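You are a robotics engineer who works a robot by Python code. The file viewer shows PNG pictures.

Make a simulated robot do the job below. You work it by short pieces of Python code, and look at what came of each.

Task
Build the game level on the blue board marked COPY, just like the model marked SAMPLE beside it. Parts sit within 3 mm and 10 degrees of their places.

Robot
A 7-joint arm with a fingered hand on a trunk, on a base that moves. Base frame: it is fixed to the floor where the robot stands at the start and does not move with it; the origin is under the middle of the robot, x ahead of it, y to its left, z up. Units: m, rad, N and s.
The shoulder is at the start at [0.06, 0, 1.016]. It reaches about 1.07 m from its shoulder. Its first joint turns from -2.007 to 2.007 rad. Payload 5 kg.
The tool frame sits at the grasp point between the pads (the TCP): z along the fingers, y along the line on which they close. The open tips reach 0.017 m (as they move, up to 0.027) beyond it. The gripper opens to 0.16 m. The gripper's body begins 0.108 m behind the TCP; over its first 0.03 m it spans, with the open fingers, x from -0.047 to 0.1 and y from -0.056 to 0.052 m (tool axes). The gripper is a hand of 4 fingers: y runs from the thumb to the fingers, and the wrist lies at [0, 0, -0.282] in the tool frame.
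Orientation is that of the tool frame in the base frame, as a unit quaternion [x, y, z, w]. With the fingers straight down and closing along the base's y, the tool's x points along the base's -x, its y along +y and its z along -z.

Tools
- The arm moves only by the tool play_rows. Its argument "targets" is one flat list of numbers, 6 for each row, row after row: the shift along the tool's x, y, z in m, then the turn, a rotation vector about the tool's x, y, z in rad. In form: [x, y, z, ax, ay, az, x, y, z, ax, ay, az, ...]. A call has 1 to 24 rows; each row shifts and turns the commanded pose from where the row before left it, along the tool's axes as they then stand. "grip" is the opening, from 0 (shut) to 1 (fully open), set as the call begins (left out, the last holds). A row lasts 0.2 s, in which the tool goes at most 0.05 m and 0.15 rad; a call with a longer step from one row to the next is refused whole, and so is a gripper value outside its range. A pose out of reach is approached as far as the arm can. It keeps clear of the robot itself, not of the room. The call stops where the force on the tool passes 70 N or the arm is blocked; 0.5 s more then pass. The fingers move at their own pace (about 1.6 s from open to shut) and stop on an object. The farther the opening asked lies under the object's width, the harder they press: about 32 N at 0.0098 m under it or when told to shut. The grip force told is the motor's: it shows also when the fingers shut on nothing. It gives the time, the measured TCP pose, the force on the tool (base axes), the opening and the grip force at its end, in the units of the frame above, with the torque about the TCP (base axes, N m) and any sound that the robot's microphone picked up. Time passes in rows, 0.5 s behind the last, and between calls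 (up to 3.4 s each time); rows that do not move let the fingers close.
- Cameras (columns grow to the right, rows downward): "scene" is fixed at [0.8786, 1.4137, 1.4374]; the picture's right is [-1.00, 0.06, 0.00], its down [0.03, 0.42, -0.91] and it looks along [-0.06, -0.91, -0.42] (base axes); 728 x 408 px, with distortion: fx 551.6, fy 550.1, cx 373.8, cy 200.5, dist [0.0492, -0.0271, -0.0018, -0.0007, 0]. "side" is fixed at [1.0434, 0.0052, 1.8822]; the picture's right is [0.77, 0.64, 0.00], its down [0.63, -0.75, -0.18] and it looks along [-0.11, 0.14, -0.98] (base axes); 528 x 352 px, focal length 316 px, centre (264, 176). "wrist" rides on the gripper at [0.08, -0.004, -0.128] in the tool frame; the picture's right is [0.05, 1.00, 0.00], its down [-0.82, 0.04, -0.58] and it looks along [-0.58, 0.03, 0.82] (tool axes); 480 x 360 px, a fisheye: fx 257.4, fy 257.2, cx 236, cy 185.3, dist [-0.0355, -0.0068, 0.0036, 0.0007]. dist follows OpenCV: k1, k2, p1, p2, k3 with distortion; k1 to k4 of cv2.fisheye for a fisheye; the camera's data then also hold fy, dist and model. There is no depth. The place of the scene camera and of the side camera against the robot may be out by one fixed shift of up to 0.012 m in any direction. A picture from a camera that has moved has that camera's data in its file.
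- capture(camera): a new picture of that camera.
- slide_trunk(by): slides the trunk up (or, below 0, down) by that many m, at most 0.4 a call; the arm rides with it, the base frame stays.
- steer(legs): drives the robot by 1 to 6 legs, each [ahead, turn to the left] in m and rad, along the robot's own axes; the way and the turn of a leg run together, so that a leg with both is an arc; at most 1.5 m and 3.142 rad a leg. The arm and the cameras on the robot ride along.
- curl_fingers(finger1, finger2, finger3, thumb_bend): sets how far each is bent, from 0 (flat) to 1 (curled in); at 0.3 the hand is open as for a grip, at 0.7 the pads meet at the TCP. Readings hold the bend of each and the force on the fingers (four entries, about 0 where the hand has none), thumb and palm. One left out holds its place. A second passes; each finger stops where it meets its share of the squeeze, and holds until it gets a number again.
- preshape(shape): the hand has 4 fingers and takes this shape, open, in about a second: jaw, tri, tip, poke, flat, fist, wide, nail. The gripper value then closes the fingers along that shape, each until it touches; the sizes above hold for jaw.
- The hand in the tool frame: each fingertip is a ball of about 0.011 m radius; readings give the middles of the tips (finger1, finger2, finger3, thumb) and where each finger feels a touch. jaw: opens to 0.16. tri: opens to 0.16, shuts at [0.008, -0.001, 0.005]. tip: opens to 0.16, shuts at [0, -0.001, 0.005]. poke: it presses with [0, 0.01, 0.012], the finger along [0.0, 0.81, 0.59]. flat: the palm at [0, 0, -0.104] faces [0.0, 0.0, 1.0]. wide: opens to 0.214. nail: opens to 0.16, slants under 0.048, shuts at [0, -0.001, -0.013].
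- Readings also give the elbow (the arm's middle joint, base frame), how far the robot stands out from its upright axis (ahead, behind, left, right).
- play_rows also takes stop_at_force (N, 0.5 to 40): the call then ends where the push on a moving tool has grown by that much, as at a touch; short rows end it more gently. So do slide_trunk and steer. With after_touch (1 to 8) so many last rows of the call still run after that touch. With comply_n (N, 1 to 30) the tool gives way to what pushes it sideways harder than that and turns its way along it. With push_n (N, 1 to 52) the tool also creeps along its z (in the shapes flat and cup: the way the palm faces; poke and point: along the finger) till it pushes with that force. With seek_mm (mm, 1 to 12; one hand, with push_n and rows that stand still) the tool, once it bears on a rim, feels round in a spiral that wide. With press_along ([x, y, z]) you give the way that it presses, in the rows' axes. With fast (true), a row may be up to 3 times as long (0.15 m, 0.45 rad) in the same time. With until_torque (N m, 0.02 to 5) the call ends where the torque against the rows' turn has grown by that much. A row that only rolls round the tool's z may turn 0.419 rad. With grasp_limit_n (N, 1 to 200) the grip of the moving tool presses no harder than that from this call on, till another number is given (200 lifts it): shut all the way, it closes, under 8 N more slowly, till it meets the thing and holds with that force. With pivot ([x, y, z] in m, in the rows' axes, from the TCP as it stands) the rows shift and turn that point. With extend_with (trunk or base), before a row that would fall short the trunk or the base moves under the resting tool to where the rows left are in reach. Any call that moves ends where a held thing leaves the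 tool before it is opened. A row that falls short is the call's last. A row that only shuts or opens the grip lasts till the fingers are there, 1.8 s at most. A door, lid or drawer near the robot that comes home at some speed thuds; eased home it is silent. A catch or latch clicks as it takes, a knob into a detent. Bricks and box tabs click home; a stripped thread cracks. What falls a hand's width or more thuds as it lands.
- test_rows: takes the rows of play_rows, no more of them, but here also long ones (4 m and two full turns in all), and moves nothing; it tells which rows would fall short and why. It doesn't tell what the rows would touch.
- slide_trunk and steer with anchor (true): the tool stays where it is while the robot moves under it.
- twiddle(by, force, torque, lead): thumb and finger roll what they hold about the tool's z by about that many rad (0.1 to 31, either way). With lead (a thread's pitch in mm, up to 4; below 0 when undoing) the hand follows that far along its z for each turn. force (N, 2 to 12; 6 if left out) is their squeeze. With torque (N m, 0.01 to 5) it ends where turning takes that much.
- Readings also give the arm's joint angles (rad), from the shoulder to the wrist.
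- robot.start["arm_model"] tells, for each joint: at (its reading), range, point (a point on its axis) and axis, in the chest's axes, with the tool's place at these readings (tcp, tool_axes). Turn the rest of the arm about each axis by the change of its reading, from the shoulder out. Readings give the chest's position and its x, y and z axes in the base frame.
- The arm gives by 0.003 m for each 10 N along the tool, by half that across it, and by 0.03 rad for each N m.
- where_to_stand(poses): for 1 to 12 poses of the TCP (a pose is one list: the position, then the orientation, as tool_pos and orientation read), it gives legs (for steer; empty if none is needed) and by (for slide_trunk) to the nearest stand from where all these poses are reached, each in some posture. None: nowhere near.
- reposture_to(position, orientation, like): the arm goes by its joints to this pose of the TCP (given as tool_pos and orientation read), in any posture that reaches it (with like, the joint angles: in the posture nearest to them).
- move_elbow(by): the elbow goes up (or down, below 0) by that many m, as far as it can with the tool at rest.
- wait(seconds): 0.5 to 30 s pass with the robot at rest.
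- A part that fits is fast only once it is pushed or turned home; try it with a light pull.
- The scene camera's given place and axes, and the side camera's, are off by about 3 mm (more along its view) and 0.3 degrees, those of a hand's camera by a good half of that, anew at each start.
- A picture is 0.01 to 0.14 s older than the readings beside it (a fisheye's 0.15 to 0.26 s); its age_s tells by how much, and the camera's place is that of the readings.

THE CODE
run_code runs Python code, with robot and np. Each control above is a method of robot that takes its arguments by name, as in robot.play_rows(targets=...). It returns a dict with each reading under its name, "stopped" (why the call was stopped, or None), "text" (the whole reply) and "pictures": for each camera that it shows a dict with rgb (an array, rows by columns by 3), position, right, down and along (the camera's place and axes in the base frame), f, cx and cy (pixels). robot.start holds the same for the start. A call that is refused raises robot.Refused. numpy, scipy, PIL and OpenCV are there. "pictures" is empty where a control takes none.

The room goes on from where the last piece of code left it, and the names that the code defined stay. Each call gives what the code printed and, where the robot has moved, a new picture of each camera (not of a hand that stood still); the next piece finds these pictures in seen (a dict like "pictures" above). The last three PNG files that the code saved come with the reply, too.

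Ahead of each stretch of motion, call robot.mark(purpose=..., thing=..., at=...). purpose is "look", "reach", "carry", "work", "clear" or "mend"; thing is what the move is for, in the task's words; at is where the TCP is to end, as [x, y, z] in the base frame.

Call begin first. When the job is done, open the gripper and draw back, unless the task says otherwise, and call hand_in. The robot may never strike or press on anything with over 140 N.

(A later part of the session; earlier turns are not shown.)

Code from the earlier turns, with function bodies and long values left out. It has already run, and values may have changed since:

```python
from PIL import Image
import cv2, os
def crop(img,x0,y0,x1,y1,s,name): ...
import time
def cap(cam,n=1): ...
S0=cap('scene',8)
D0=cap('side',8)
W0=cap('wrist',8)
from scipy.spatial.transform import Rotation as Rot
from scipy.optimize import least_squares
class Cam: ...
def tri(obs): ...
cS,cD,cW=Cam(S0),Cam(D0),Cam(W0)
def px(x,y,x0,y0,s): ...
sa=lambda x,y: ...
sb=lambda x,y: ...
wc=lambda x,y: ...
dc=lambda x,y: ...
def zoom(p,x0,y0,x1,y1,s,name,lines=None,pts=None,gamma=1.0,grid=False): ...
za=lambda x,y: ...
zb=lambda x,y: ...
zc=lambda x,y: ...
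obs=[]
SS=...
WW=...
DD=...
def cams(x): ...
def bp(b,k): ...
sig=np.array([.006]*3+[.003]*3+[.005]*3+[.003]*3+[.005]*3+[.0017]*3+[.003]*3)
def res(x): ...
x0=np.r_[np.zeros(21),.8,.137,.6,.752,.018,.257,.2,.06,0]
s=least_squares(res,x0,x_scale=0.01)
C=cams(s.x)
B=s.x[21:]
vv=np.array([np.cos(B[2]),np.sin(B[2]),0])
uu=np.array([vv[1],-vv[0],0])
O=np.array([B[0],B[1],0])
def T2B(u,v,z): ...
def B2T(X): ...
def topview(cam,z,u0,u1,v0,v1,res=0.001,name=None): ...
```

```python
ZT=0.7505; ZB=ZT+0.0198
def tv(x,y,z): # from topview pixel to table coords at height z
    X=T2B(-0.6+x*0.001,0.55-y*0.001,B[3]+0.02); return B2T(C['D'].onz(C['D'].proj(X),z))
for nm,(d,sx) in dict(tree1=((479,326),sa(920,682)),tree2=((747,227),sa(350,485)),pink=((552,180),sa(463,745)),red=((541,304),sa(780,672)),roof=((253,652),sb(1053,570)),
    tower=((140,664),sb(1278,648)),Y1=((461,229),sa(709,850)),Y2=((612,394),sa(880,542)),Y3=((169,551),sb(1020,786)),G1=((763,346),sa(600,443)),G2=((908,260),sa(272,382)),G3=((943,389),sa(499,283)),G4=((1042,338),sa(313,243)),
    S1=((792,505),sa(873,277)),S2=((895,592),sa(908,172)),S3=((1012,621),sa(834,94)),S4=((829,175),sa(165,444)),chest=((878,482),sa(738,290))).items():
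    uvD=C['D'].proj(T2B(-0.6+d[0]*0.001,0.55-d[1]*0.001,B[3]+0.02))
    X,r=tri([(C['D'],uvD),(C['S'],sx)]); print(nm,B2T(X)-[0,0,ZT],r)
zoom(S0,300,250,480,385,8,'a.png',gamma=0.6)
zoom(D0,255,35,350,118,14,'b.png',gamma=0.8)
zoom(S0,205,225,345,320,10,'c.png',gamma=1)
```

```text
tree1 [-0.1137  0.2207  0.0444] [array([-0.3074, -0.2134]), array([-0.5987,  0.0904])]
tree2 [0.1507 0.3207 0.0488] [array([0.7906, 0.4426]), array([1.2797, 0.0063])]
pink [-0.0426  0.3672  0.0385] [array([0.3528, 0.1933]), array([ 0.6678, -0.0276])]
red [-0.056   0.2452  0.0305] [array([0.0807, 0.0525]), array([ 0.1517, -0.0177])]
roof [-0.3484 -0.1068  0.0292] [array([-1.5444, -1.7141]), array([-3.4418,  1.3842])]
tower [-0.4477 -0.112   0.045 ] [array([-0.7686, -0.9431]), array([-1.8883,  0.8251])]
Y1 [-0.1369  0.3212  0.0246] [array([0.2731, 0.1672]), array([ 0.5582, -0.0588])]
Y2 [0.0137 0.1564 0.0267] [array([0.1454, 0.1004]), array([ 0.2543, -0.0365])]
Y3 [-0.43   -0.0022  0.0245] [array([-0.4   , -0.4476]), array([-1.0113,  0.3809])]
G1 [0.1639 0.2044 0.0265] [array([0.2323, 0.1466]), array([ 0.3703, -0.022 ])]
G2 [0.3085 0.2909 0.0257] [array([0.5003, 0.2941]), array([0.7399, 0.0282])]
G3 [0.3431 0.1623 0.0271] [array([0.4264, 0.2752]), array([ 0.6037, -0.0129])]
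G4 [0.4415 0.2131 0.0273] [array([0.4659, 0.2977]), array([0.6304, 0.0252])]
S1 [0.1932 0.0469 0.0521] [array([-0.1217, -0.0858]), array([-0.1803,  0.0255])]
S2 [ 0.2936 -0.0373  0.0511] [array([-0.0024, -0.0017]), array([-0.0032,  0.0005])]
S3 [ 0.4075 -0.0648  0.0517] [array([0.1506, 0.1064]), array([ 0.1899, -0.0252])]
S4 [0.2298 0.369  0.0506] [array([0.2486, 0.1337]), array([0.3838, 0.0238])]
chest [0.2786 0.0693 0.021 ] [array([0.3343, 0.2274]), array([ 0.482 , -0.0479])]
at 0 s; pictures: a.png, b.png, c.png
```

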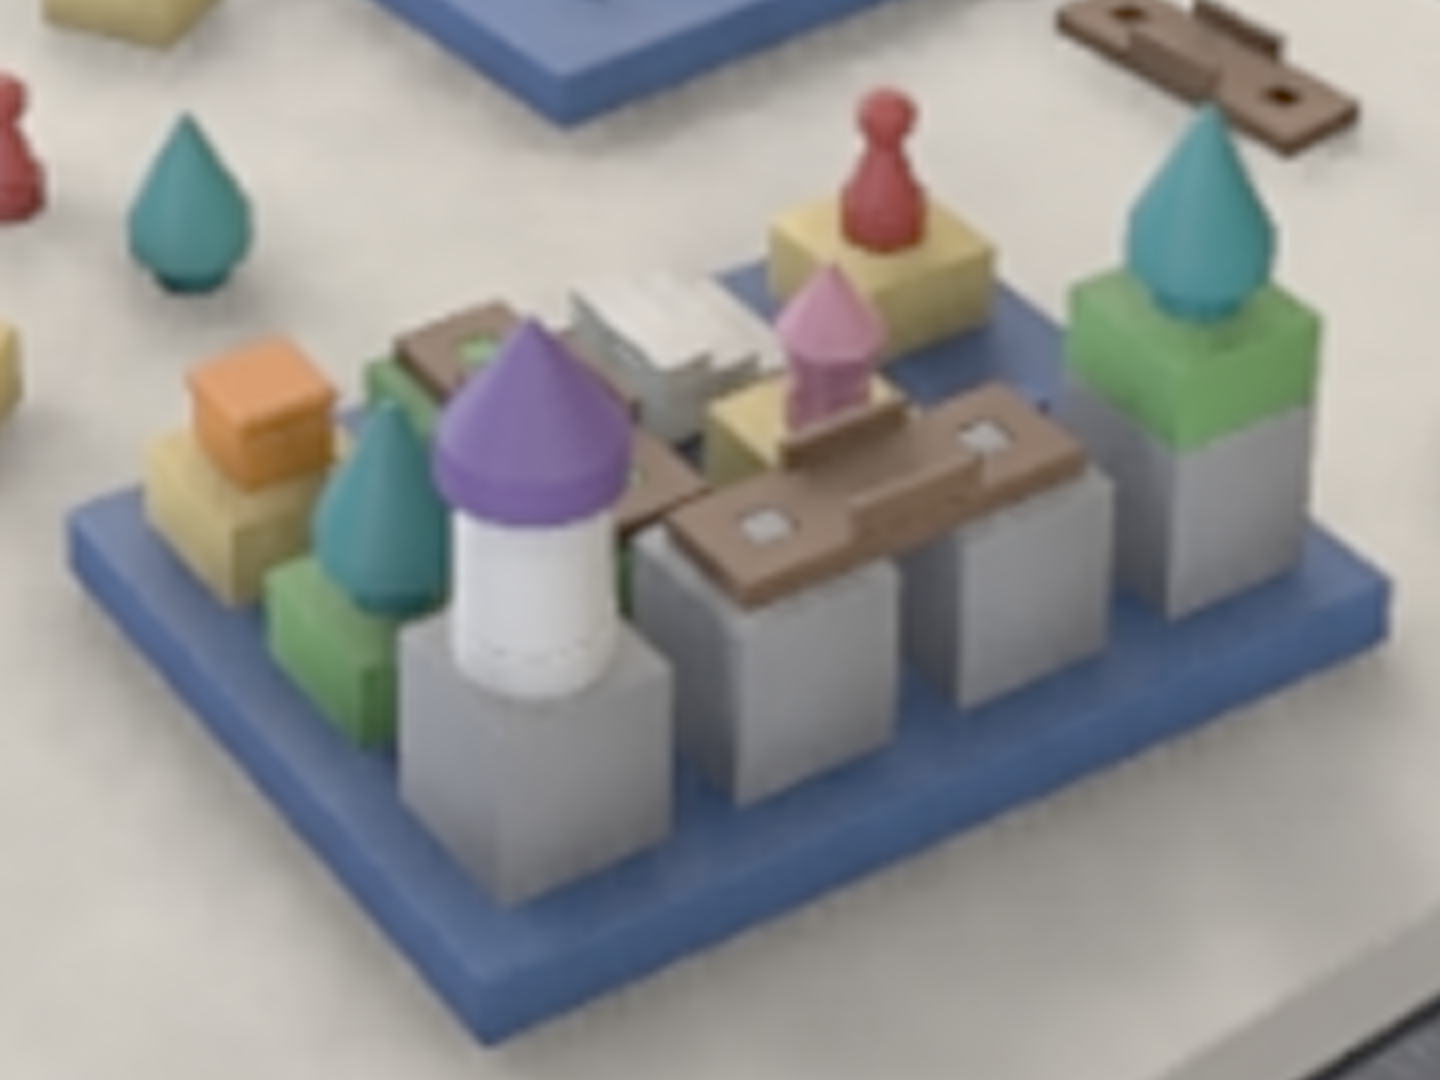

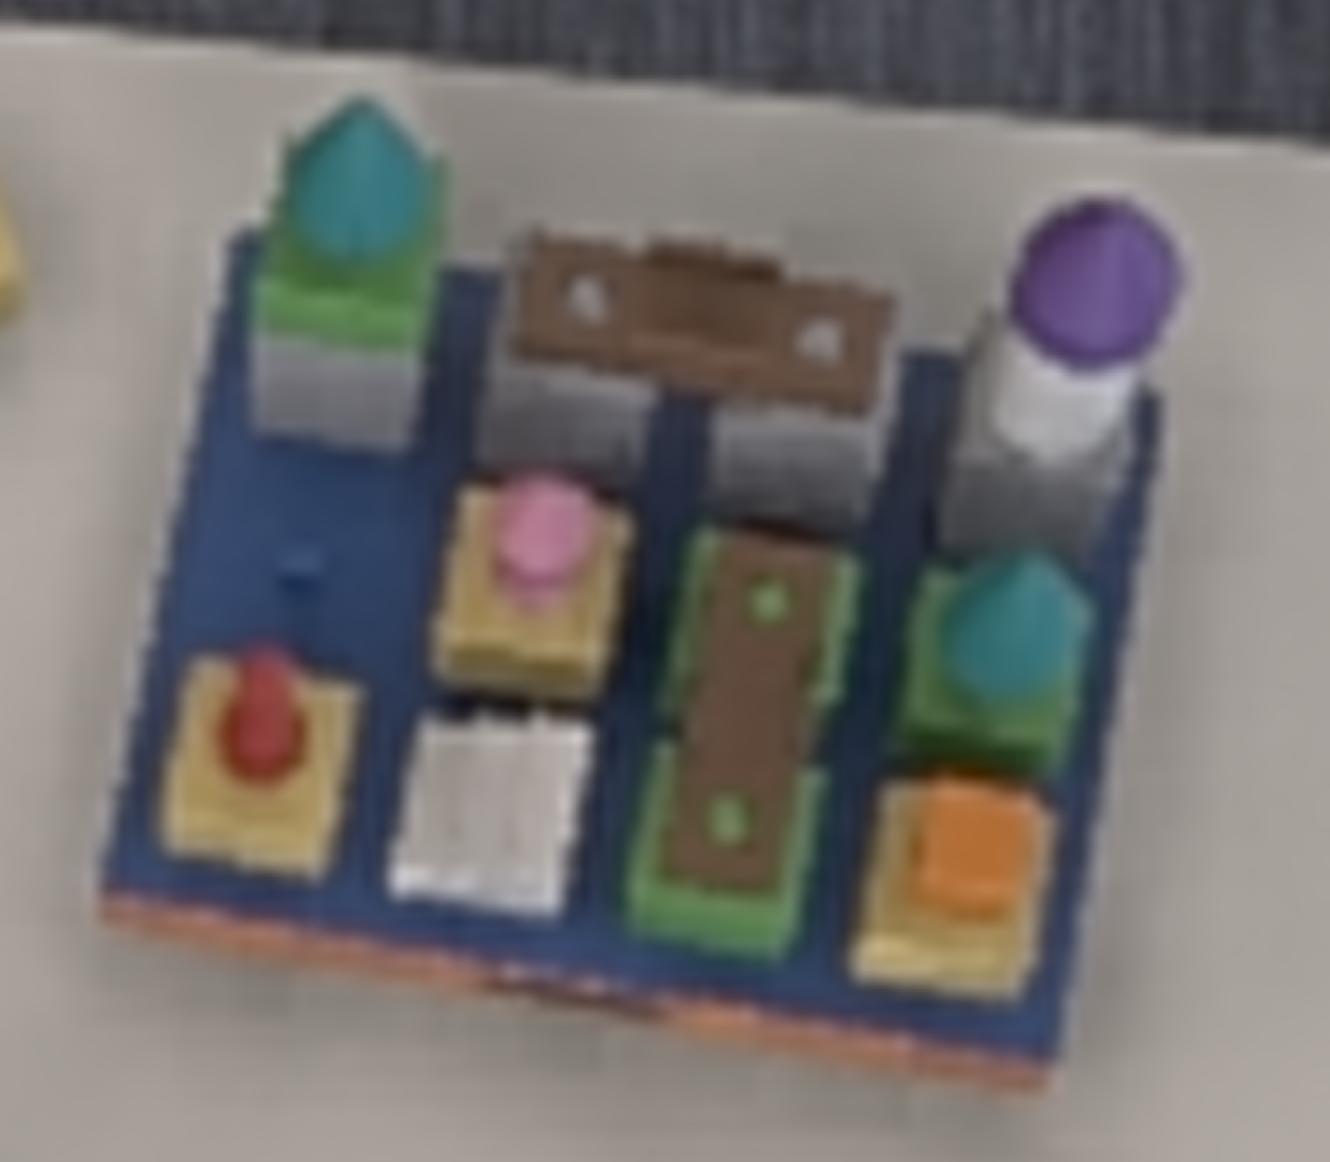

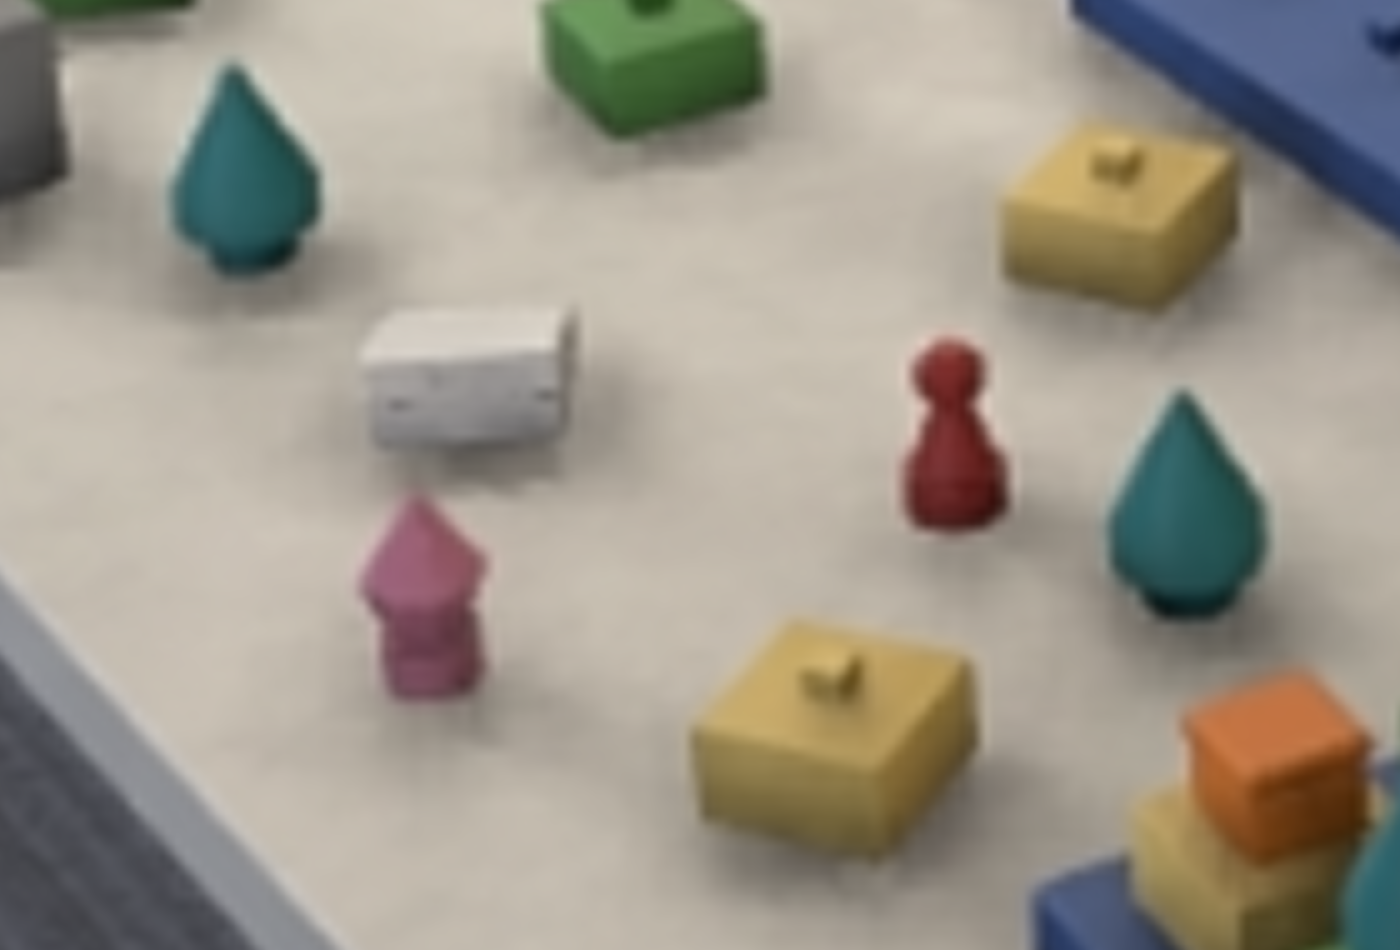

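```python
src=r'''
import numpy as np, cv2
from scipy.spatial.transform import Rotation as Rot
from scipy.ndimage import map_coordinates
def box(hx,hy,z0,z1,cx=0,cy=0):
    r=np.array([[1,1],[-1,1],[-1,-1],[1,-1]],float)*[hx,hy]+[cx,cy]
    return np.r_[np.c_[r,np.full(4,z0)],np.c_[r,np.full(4,z1)]]
NR=24
_a=np.arange(NR)*2*np.pi/NR; _ring=np.c_[np.cos(_a),np.sin(_a)]
def fr(r0,r1,z0,z1):
    return np.r_[np.c_[_ring*max(r0,1e-5),np.full(NR,z0)],np.c_[_ring*max(r1,1e-5),np.full(NR,z1)]]
def planes(V):
    n=len(V)//2; i=np.arange(n); j=(i+1)%n
    e=(V[j]-V[i])+(V[n+j]-V[n+i]); N=np.cross(e,V[n+i]-V[i]); 
    up=V[n:].mean(0)-V[:n].mean(0); up/=np.linalg.norm(up)
    N=np.r_[N/np.linalg.norm(N,axis=1,keepdims=True),[-up,up]]
    d=np.r_[(N[:n]*V[:n]).sum(1),-up@V[0],up@V[n]]
    return N,d
def hit(o,X,N,d,eps=2e-4):
    D=X-o; L=np.linalg.norm(D,axis=1); D=D/L[:,None]
    den=D@N.T; num=(d-N@o)[None]-1e-4
    with np.errstate(divide='ignore',invalid='ignore'): t=num/den
    t0=np.where(den<0,t,-np.inf).max(1); t1=np.where(den>0,t,np.inf).min(1)
    return (t0<t1)&(t0<L-eps)&(t1>0)
def edges(V,o):
    n=len(V)//2; N,d=planes(V); front=(N@o-d)>0; out=[]
    for i in range(n):
        j=(i+1)%n
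        for a,b,f1,f2,kind in ((i,j,i,n,'b'),(n+i,n+j,i,n+1,'t'),(i,n+i,i,(i-1)%n,'s')):
            if front[f1]!=front[f2]: out.append((a,b,kind,True))
            elif front[f1] and (n==4 or kind!='s'): out.append((a,b,kind,False))
    return out
def samples(cam,world,names,step=1.5,occ=None,margin=1.2):
    """world: name->list of vertex arrays. returns name->(part,a,b,t,kind,sil)"""
    allp=[]
    for k,ps in list(world.items())+[('occ',occ or [])]:
        for V in ps:
            c=V.mean(0); allp.append((c,np.linalg.norm(V-c,axis=1).max(),planes(V)))
    cs=np.array([p[0] for p in allp])-cam.pos; rs=np.array([p[1] for p in allp]); dist=np.linalg.norm(cs,axis=1)
    out={}; H,W=cam.p['rgb'].shape[:2]
    for k in names:
        rows=[]; off=0
        Vall=np.concatenate(world[k])
        c=Vall.mean(0)-cam.pos; r=np.linalg.norm(Vall-Vall.mean(0),axis=1).max(); dc=np.linalg.norm(c)
        if (c/dc)@cam.R[:,2]<0.15 and r<dc*0.5: continue
        for pi,V in enumerate(world[k]):
            uv=cam.proj(V); n=len(V)//2
            for a,b,kind,sil in edges(V,cam.pos):
                L=np.linalg.norm(uv[a]-uv[b])
                if n==4 or kind=='s':
                    if L<2*margin+0.2: continue
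                    m=min(60,max(1,int((L-2*margin)/step)+1)); ts=(margin+(np.arange(m)+.5)/m*(L-2*margin))/L
                else:
                    if L<0.3: continue
                    m=max(1,int(L/step+.5)); ts=(np.arange(m)+.5)/m
                for t in ts: rows.append((off+a,off+b,t,'bts'.index(kind),sil,pi))
            off+=len(V)
        if not rows: continue
        R=np.array(rows,float); a=R[:,0].astype(int); b=R[:,1].astype(int); t=R[:,2:3]
        X=Vall[a]*(1-t)+Vall[b]*t; uv=cam.proj(X)
        ok=(uv[:,0]>4)&(uv[:,0]<W-5)&(uv[:,1]>4)&(uv[:,1]<H-5)&(((X-cam.pos)@cam.R[:,2])>0)
        if not ok.any(): continue
        ang=np.arccos(np.clip(cs@c/dist/dc,-1,1)); near=ang<np.arcsin(np.minimum(1,rs/dist))+np.arcsin(min(1,r/dc))+.01
        for i in np.where(near|(rs>dist)|(r>dc))[0]: ok&=~hit(cam.pos,X,*allp[i][2])
        if ok.any(): out[k]=R[ok]
    return out
def spts(Vall,R):
    a=R[:,0].astype(int); b=R[:,1].astype(int); t=R[:,2:3]
    return Vall[a]*(1-t)+Vall[b]*t, Vall[b]-Vall[a]
def measure(cam,X,E,rad=2.0,thr=5):
    img=cam.p['f32']; uv=cam.proj(X); e=cam.proj(X+E/np.linalg.norm(E,axis=1,keepdims=True)*1e-4)-uv
    e/=np.linalg.norm(e,axis=1,keepdims=True); n=np.c_[-e[:,1],e[:,0]]
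    s=np.arange(-rad-1.5,rad+1.51,0.25); prof=0
    for w,dt in ((.25,-.8),(.5,0),(.25,.8)):
        Q=(uv[:,None]+n[:,None]*s[None,:,None]+e[:,None]*dt)
        prof=prof+w*np.stack([map_coordinates(img[...,c],[Q[...,1],Q[...,0]],order=1,mode='nearest') for c in range(3)],-1)
    g=np.linalg.norm(prof[:,4:]-prof[:,:-4],axis=-1); sg=s[2:-2]
    pk=np.zeros_like(g,bool); pk[:,1:-1]=(g[:,1:-1]>=g[:,:-2])&(g[:,1:-1]>g[:,2:]); pk&=(np.abs(sg)<=rad)[None]
    sc=np.where(pk,g*np.exp(-.5*(sg/(rad*.7))**2),0); i=sc.argmax(1); ii=np.arange(len(g)); gm=g[ii,i]
    ok=(sc.max(1)>0)&(gm>thr)
    w=np.clip(g-0.5*gm[:,None],0,None)*(np.abs(sg[None]-sg[i][:,None])<=1.01)
    d=(w*sg).sum(1)/(w.sum(1)+1e-9)
    return uv+n*d[:,None],n,gm,ok
'''
open('geo.py','w').write(src); exec(src)
DM=dict(bw=.023,h1=.023,h2=.046,sw=.0045,sh=.005,BW=.1295,BD=.0985,BT=.02,pitch=.062,
  tr0=.011,tz0=.011,tr1=.0165,tz1=.049, rr0=.011,rz0=.010,rr1=.004,rz1=.028,rhz=.031,rhr=.0072,
  pr0=.0105,pz0=.009,pr1=.008,pz1=.021,pr2=.013,pz2=.039, wr=.0155,wz=.04, fr=.0195,fz0=.009,fz1=.031,
  cw=.012,cl=.012,cz0=.015,cw1=.0135,cl1=.0135,cz1=.021, bl=.048,bb=.016,bt=.006,rl=.017,rt=.003,rz=.012,hw=.0055,s0=.009,s1=.0137,s2=.0183,s3=.023,
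  TW=.566,TD=.299)
def shape(kind,d):
    st=lambda z,cx=0,cy=0:box(d['sw'],d['sw'],z,z+d['sh'],cx,cy)
    if kind=='low': return [box(d['bw'],d['bw'],0,d['h1']),st(d['h1'])]
    if kind=='tall': return [box(d['bw'],d['bw'],0,d['h2']),st(d['h2'])]
    if kind=='board': return [box(d['BW'],d['BD'],0,d['BT'])]+[st(d['BT'],(c-1.5)*d['pitch'],(r-1)*d['pitch']) for c in range(4) for r in range(3)]
    if kind=='tree': return [fr(d['tr0'],d['tr0'],0,d['tz0']),fr(d['tr1'],0,d['tz0'],d['tz1'])]
    if kind=='red':
        a=np.radians([-60,-30,0,30,60,85]); 
        return [fr(d['rr0'],d['rr0'],0,d['rz0']),fr(d['rr0'],d['rr1'],d['rz0'],d['rz1'])]+[fr(d['rhr']*np.cos(p),d['rhr']*np.cos(q),d['rhz']+d['rhr']*np.sin(p),d['rhz']+d['rhr']*np.sin(q)) for p,q in zip(a[:-1],a[1:])]
    if kind=='pink': return [fr(d['pr0'],d['pr0'],0,d['pz0']),fr(d['pr1'],d['pr1'],d['pz0'],d['pz1']),fr(d['pr2'],0,d['pz1'],d['pz2'])]
    if kind=='tower': return [fr(d['wr'],d['wr'],0,d['wz']),st(d['wz'])]
    if kind=='roof': return [fr(d['fr'],d['fr'],0,d['fz0']),fr(d['fr'],0,d['fz0'],d['fz1'])]
    if kind=='chest': return [box(d['cw'],d['cl'],0,d['cz0']),box(d['cw1'],d['cl1'],d['cz0'],d['cz1'])]
    if kind=='bridge': return [box(d['bl'],d['bb'],0,d['bt'])]+[box(d['rl'],d['rt']/2,d['bt'],d['rz'],0,s*(d['bb']-d['rt']/2)) for s in (1,-1)]+[box(d['hw'],d['hw'],d['bt']-2e-5,d['bt']+2e-5,s*d['pitch']/2,0) for s in (1,-1)]
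    if kind=='stairs':
        zs=[0,d['s0'],d['s1'],d['s2'],d['s3']]; b=d['bw']
        return [box(b-i*b/4,b,zs[i],zs[i+1],i*b/4,0) for i in range(4)]
    if kind=='table': return [box(d['TW'],d['TD'],-.03,0)]
# table frame is frozen; all work is in it
RT=np.array([uu,vv,[0,0,1.]]).T   # table->base
def rz(a): c,s=np.cos(a),np.sin(a); return np.array([[c,-s,0],[s,c,0],[0,0,1.]])
def tcam(p):
    c=Cam(p); return Cam(p,RT.T@(c.pos-O),RT.T@c.R)
deg=np.radians
OB=dict(table=['table',.064,.13,0],copy=['board',0,0,0],sample=['board',-.328,.203,deg(85)],
 Y1=['low',-.137,.321,deg(31)],Y2=['low',.0137,.156,deg(26)],Y3=['low',-.426,0,deg(20)],
 G1=['low',.164,.204,deg(0)],G2=['low',.3085,.291,deg(-28)],G3=['low',.343,.162,0],G4=['low',.4415,.213,deg(-10)],
 S1=['tall',.193,.047,deg(4)],S2=['tall',.2936,-.037,deg(-16)],S3=['tall',.4075,-.065,deg(40)],S4=['tall',.23,.369,deg(2)],
 tree1=['tree',-.116,.222,0],tree2=['tree',.149,.321,0],pink=['pink',-.044,.367,0],red=['red',-.056,.245,0],roof=['roof',-.344,-.101,0],tower=['tower',-.444,-.109,deg(0)],
 chest=['chest',.2786,.069,deg(-12)],stairs=['stairs',.051,.31,deg(150)],br1=['bridge',-.215,-.074,deg(1)],br2=['bridge',.215,-.127,deg(2)])
LEVEL=[('Y',0,0,'low',[],0),('st',1,0,'stairs',[],0),('G',2,0,'low',[],0),('Y',3,0,'low',[],0),('Y',1,1,'low',[],0),('G',2,1,'low',[],0),('G',3,1,'low',[],0)]+[('S',c,2,'tall',[],0) for c in range(4)]+[
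 ('red',0,0,'red',['h1'],0),('chest',3,0,'chest',['h1'],0),('pink',1,1,'pink',['h1'],0),('tree',3,1,'tree',['h1'],0),('br',2,.5,'bridge',['h1'],np.pi/2),('br',1.5,2,'bridge',['h2'],0),
 ('G',0,2,'low',['h2'],0),('tree',0,2,'tree',['h2','h1'],0),('tower',3,2,'tower',['h2'],0),('roof',3,2,'roof',['h2','wz'],0)]
PR=dict(DM); PR['zt']=ZT
for k,v in OB.items(): PR[k+'.x'],PR[k+'.y'],PR[k+'.a']=v[1:]
KIND={k:v[0] for k,v in OB.items()}
SN=['s_%s%g%g'%l[:3] for l in LEVEL]
def verts(name,P):
    if name in SN:
        n,c,r,kind,hs,a=LEVEL[SN.index(name)]; R=rz(P['sample.a'])
        p=np.array([P['sample.x'],P['sample.y'],P['zt']+P['BT']+sum(P[h] for h in hs)])+R@[(c-1.5)*P['pitch'],(r-1)*P['pitch'],0]; R=R@rz(a)
    else:
        kind=KIND[name]; R=rz(P[name+'.a']); p=np.array([P[name+'.x'],P[name+'.y'],P['zt']])
    return [V@R.T+p for V in shape(kind,P)]
ALL=list(OB)+SN
for c,o in (('S',3),('D',9),('W',15)):
    for i in range(6): PR['%s.%d'%(c,i)]=0
for i in range(3): PR['sh.%d'%i]=0
def fixedcam(p,c,P):
    return tcam(p).moved(np.array([P['sh.%d'%i]+P['%s.%d'%(c,i)] for i in range(3)]),[P['%s.%d'%(c,i)] for i in (3,4,5)])
for c,o in (('S',3),('D',9)):
    for i,v in enumerate(np.r_[RT.T@s.x[o:o+3],RT.T@s.x[o+3:o+6]]): PR['%s.%d'%(c,i)]=v
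for i,v in enumerate(RT.T@s.x[:3]): PR['sh.%d'%i]=v
for i,v in enumerate(np.r_[cW.R.T@s.x[15:18],cW.R.T@s.x[18:21]]): PR['W.%d'%i]=v
def wristcam(p,P):
    c=tcam(p); return c.moved(c.R@[P['W.%d'%i] for i in range(3)],c.R@[P['W.%d'%i] for i in (3,4,5)])
def overlay(cam,world,box_,sc,name,names=None,gamma=0.8,occ=None):
    sm=samples(cam,world,names or list(world),step=0.7,margin=0.1,occ=occ)
    im=zoom(cam.p,*box_,sc,None,gamma=gamma)
    for k,R in sm.items():
        X,E=spts(np.concatenate(world[k]),R); uv=(cam.proj(X)-box_[:2]+.5)*sc-.5
        for q in uv: cv2.circle(im,(int(q[0]*16),int(q[1]*16)),12,(255,0,255) if not k.startswith('pink') else (255,255,0),-1,cv2.LINE_AA,4)
    if name: Image.fromarray(im).save(name)
    return im
Wd={k:verts(k,PR) for k in ALL}
overlay(fixedcam(S0,'S',PR),Wd,(170,150,400,320),6,'a.png')
overlay(fixedcam(S0,'S',PR),Wd,(300,215,570,385),5,'b.png')
overlay(fixedcam(D0,'D',PR),Wd,(160,20,370,320),4,'c.png');
```

```text
at 0 s; pictures: a.png, b.png, c.png
```

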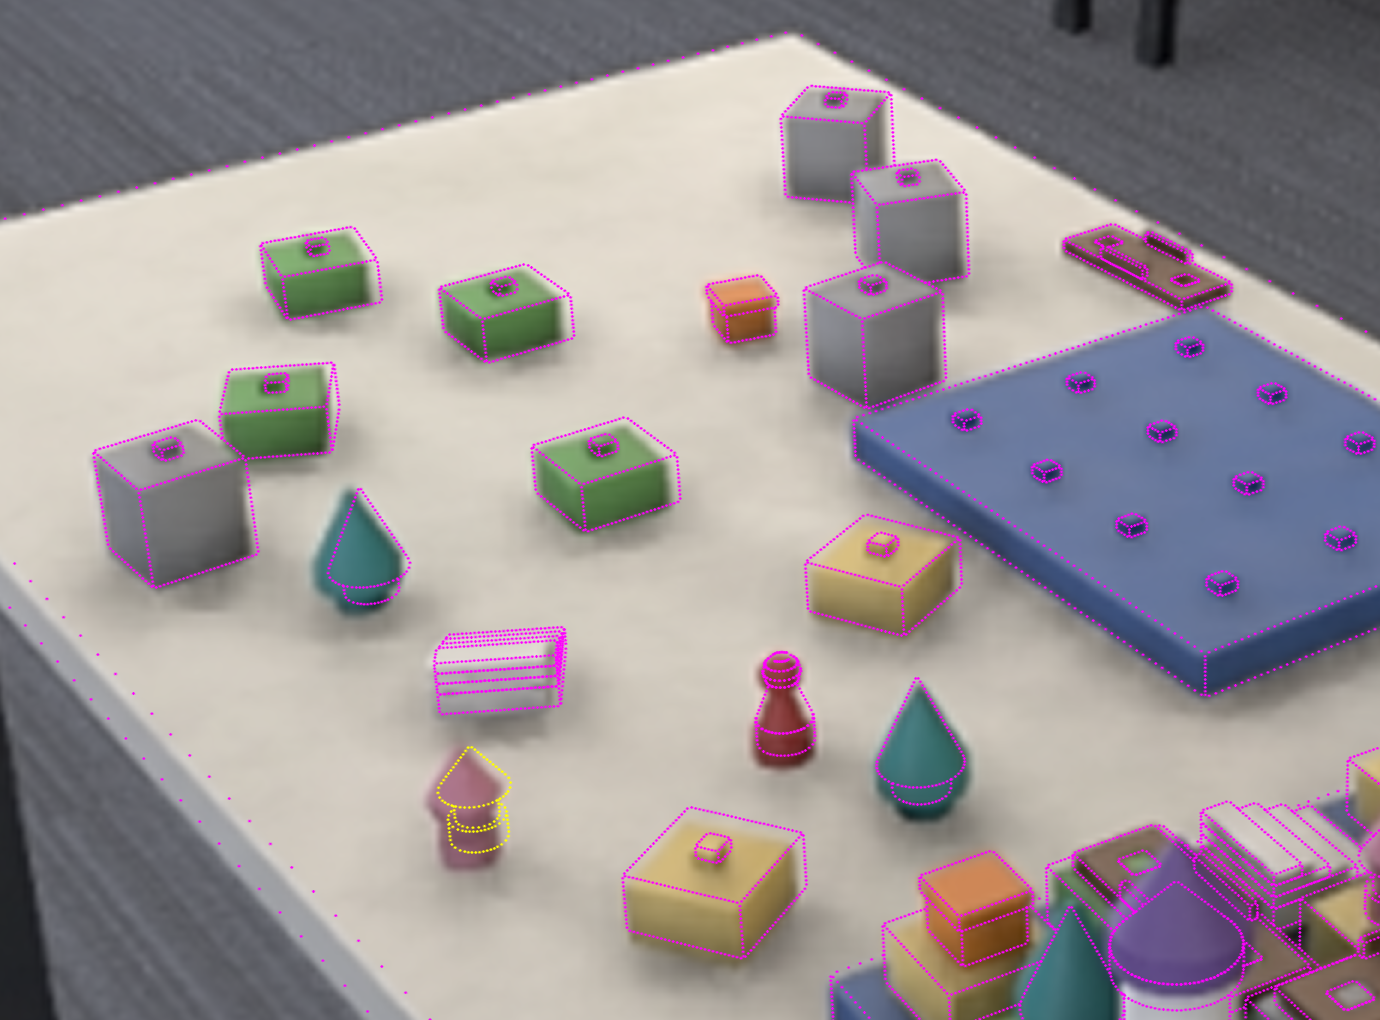

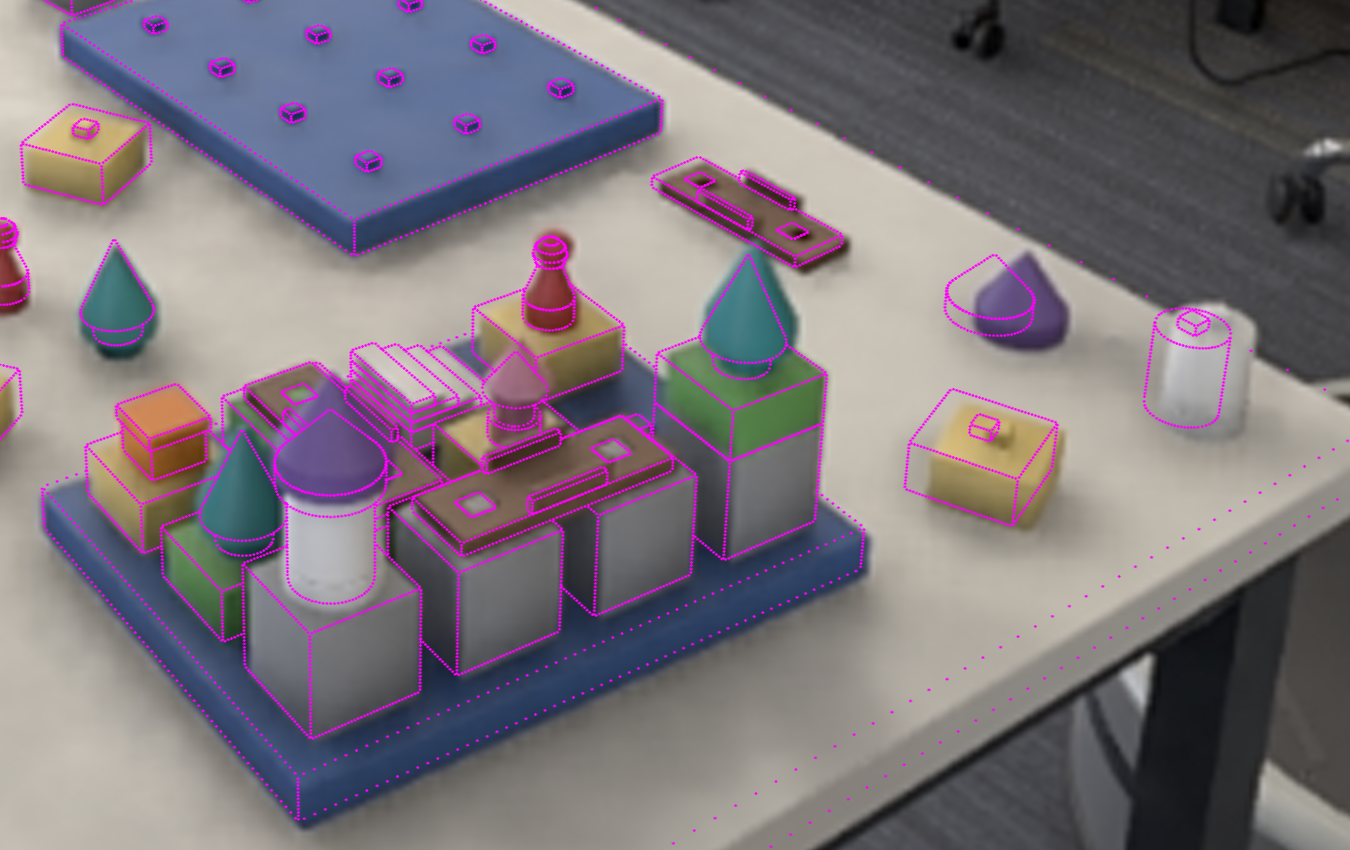

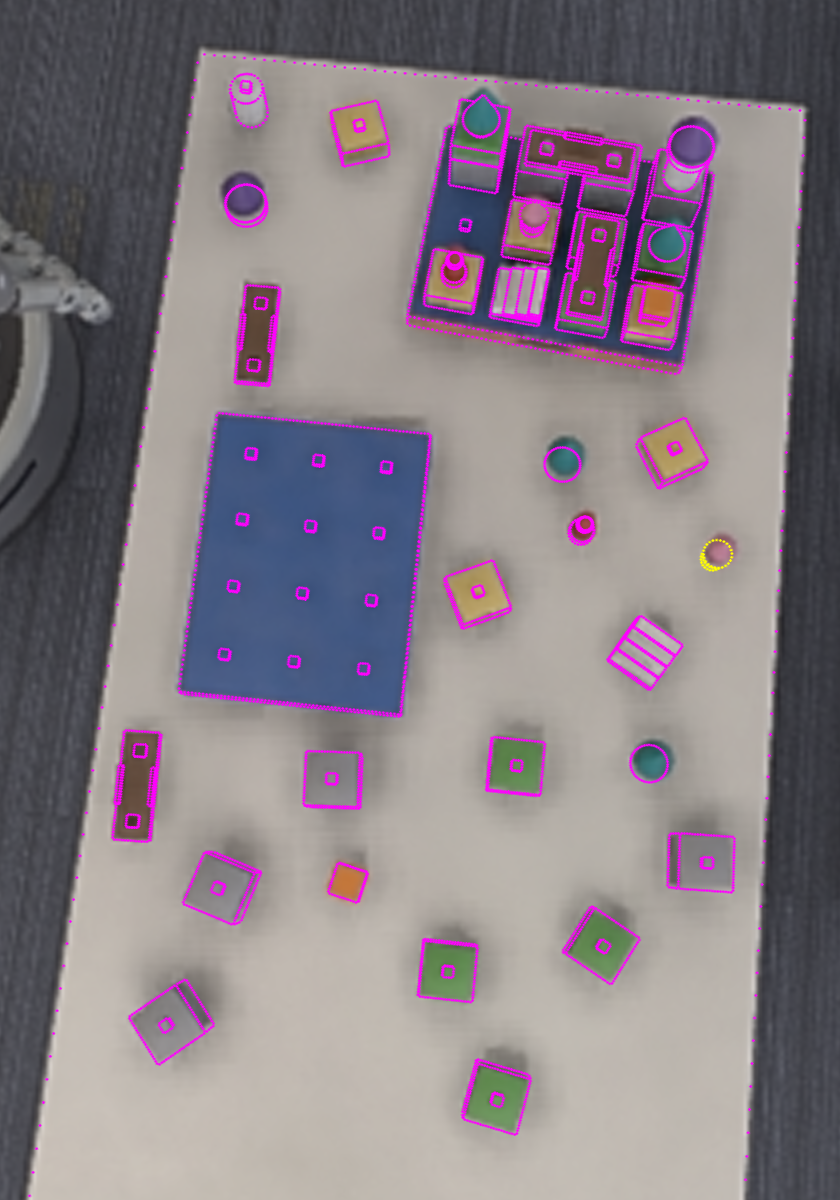

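```python
SIG={}
for k in DM: SIG[k]=.004
SIG.update(TW=.02,TD=.02,zt=.01,rt=.001,sh=.002,sw=.002,hw=.002)
for k in OB: SIG[k+'.x']=SIG[k+'.y']=.02; SIG[k+'.a']=.3
for c in 'SD':
    for i in range(6): SIG['%s.%d'%(c,i)]=.003 if i<3 else .005
for i in range(3): SIG['sh.%d'%i]=.006
for i in range(6): SIG['W.%d'%i]=.0017 if i<3 else .003
PRI=dict(PR)
for k in PRI:
    if k.split('.')[0] in ('S','D','W','sh'): PRI[k]=0.
class View:
    def __init__(s,p,c,names,present=None,mask=None,w=1.,tag=None):
        s.p,s.c,s.names,s.present,s.mask,s.w,s.tag=p,c,list(names),list(present or names),mask,w,tag
    def cam(s,P):
        c=wristcam(s.p,P) if s.c=='W' else fixedcam(s.p,s.c,P)
        if s.tag and s.tag+'.0' in P: c=c.moved(np.array([P[s.tag+'.%d'%i] for i in range(3)]),[P[s.tag+'.%d'%i] for i in (3,4,5)])
        return c
def fit(views,P,free,rads=(3,2,1.5),verbose=True,pri=None):
    P=dict(P); pri=pri or PRI; free=list(free)
    sg=np.array([SIG[k] for k in free]); p0=np.array([pri[k] for k in free])
    for rad in rads:
        M=[]
        for v in views:
            cam=v.cam(P); Wd={k:verts(k,P) for k in v.present}
            for k,R in samples(cam,Wd,v.names).items():
                X,E=spts(np.concatenate(Wd[k]),R); q,n,g,ok=measure(cam,X,E,rad)
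                if v.mask is not None:
                    ii=np.clip(np.round(q).astype(int),0,[v.mask.shape[1]-1,v.mask.shape[0]-1]); ok&=~v.mask[ii[:,1],ii[:,0]]
                w=np.clip(g/25,0,1)*v.w*np.where(R[:,3]==0,.6,1)*(.4 if k=='table' else 1)
                if ok.any(): M.append((v,k,R[ok],q[ok],n[ok],w[ok]))
        if not M: print('no edges'); return P
        used=sorted({m[1] for m in M}); st=np.cumsum([0]+[len(m[2]) for m in M])
        def resid(P,key=None,base=None):
            r=np.zeros(st[-1]) if base is None else base.copy()
            h=key.split('.')[0] if key and '.' in key else None
            Vs={};Cs={}
            for i,(v,k,R,q,n,w) in enumerate(M):
                if h is not None and not (k==h or v.c==h or v.tag==h or (h=='sh' and v.c!='W') or (h=='sample' and k in SN) or DEP.get(k)==h): continue
                if k not in Vs: Vs[k]=np.concatenate(verts(k,P))
                if id(v) not in Cs: Cs[id(v)]=v.cam(P)
                r[st[i]:st[i+1]]=((Cs[id(v)].proj(spts(Vs[k],R)[0])-q)*n).sum(1)
            return r
        w0=np.concatenate([m[5] for m in M]); r=resid(P); J=np.zeros((len(r),len(free)))
        for j,k in enumerate(free):
            Q=dict(P); Q[k]+=1e-5; J[:,j]=(resid(Q,k,r)-r)/1e-5
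        x=np.array([P[k] for k in free]); dx=np.zeros(len(x))
        for it in range(8):
            e=r+J@dx; w=w0/(1+(e/(rad*.35))**2)/0.6**2
            H=(J.T*w)@J+np.diag(1/sg**2); dx=np.linalg.solve(H,-(J.T*w)@r-(x+dx*0-p0)/sg**2)
        for k,d in zip(free,dx): P[k]+=d
    e=r+J@dx
    fit.sd=dict(zip(free,np.sqrt(np.diag(np.linalg.inv(H))))); fit.M=M; fit.e=e; fit.st=st
    if verbose: print('n',len(e),'median |e|',np.median(np.abs(e)).round(3))
    return P
DEP={}
m0=np.zeros((360,480),np.uint8)
for poly in ([(0,360),(0,215),(55,215),(62,150),(105,138),(115,200),(122,255),(155,322),(305,318),(335,260),(336,195),(348,160),(360,112),(390,112),(420,140),(442,175),(436,300),(480,360)],):
    cv2.fillPoly(m0,[np.array(poly,np.int32)],1)
V0=[View(S0,'S',ALL),View(D0,'D',ALL),View(W0,'W',ALL,mask=m0>0)]
PR.update(bw=.0218,h1=.022,h2=.045,wz=.045,fz1=.033,tz1=.05,tr1=.0175,pz2=.042)
PR['roof.x']-=.006;PR['roof.y']-=.007;PR['tree1.x']-=.003;PR['tree1.y']+=.003;PR['pink.x']-=.003;PR['pink.y']+=.004;PR['tree2.y']+=.003
t0=time.time()
camk=[k for k in PR if k.split('.')[0] in ('S','D','W','sh')]
posek=[k+e for k in OB for e in ('.x','.y','.a') if not(e=='.a' and KIND[k] in('tree','pink','red','roof'))]
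PR=fit(V0,PR,camk+posek+['zt','TW','TD'],rads=(5,4,3))
PR=fit(V0,PR,camk+posek+['zt']+list(DM),rads=(3,2,2,1.5,1.2))
print(time.time()-t0)
def show(P,keys): print('  '.join('%s=%.1f'%(k,P[k]*1000) for k in keys))
show(PR,list(DM)+['zt']); show(PR,camk)
def showob(P,names):
    for k in names: print(k,'%.4f %.4f %.1f'%(P[k+'.x'],P[k+'.y'],np.degrees(P[k+'.a'])),end=' | ')
    print()
showob(PR,OB)
Wd={k:verts(k,PR) for k in ALL}
overlay(V0[0].cam(PR),Wd,(170,150,400,320),6,'a.png')
overlay(V0[0].cam(PR),Wd,(300,215,570,385),5,'b.png')
overlay(V0[2].cam(PR),Wd,(100,50,480,340),4,'c.png');
```

```text
n 8934 median |e| 0.425
n 8629 median |e| 0.2
27.762364625930786
bw=21.7  h1=23.4  h2=48.0  sw=4.4  sh=7.7  BW=129.5  BD=99.0  BT=21.5  pitch=62.0  tr0=10.5  tz0=13.7  tr1=19.7  tz1=56.9  rr0=11.7  rz0=1.6  rr1=5.3  rz1=28.4  rhz=34.0  rhr=8.3  pr0=10.9  pz0=2.0  pr1=10.7  pz1=26.2  pr2=13.2  pz2=46.2  wr=17.4  wz=46.4  fr=20.7  fz0=11.2  fz1=40.8  cw=12.9  cl=13.4  cz0=22.4  cw1=13.8  cl1=14.0  cz1=22.1  bl=48.0  bb=15.8  bt=7.9  rl=18.3  rt=1.2  rz=15.3  hw=5.1  s0=7.5  s1=23.5  s2=23.6  s3=23.5  TW=569.8  TD=299.7  zt=749.6
sh=7.7  S.0=0.2  S.1=-1.4  S.2=-1.9  S.3=-1.9  S.4=-0.3  S.5=-3.9  D.0=1.8  D.1=0.2  D.2=1.1  D.3=1.2  D.4=-0.7  D.5=-2.1  W.0=0.5  W.1=0.4  W.2=-0.1  W.3=-1.1  W.4=1.6  W.5=-0.6  sh.0=8.1  sh.1=-5.1  sh.2=-3.1
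table 0.0606 0.1296 -0.1 | copy 0.0003 -0.0004 0.0 | sample -0.3299 0.2027 85.0 | Y1 -0.1394 0.3219 32.9 | Y2 0.0132 0.1551 31.2 | Y3 -0.4304 -0.0027 24.7 | G1 0.1631 0.2040 -4.4 | G2 0.3085 0.2897 -25.1 | G3 0.3451 0.1613 -3.3 | G4 0.4421 0.2125 -13.1 | S1 0.1930 0.0456 8.3 | S2 0.2951 -0.0389 -19.2 | S3 0.4081 -0.0661 43.6 | S4 0.2287 0.3675 5.8 | tree1 -0.1238 0.2244 0.0 | tree2 0.1459 0.3239 0.0 | pink -0.0491 0.3705 0.0 | red -0.0599 0.2461 0.0 | roof -0.3562 -0.1063 0.0 | tower -0.4503 -0.1124 -26.2 | chest 0.2794 0.0676 -18.0 | stairs 0.0507 0.3115 150.8 | br1 -0.2179 -0.0752 1.9 | br2 0.2167 -0.1271 2.2 |
at 0 s; pictures: a.png, b.png, c.png
```

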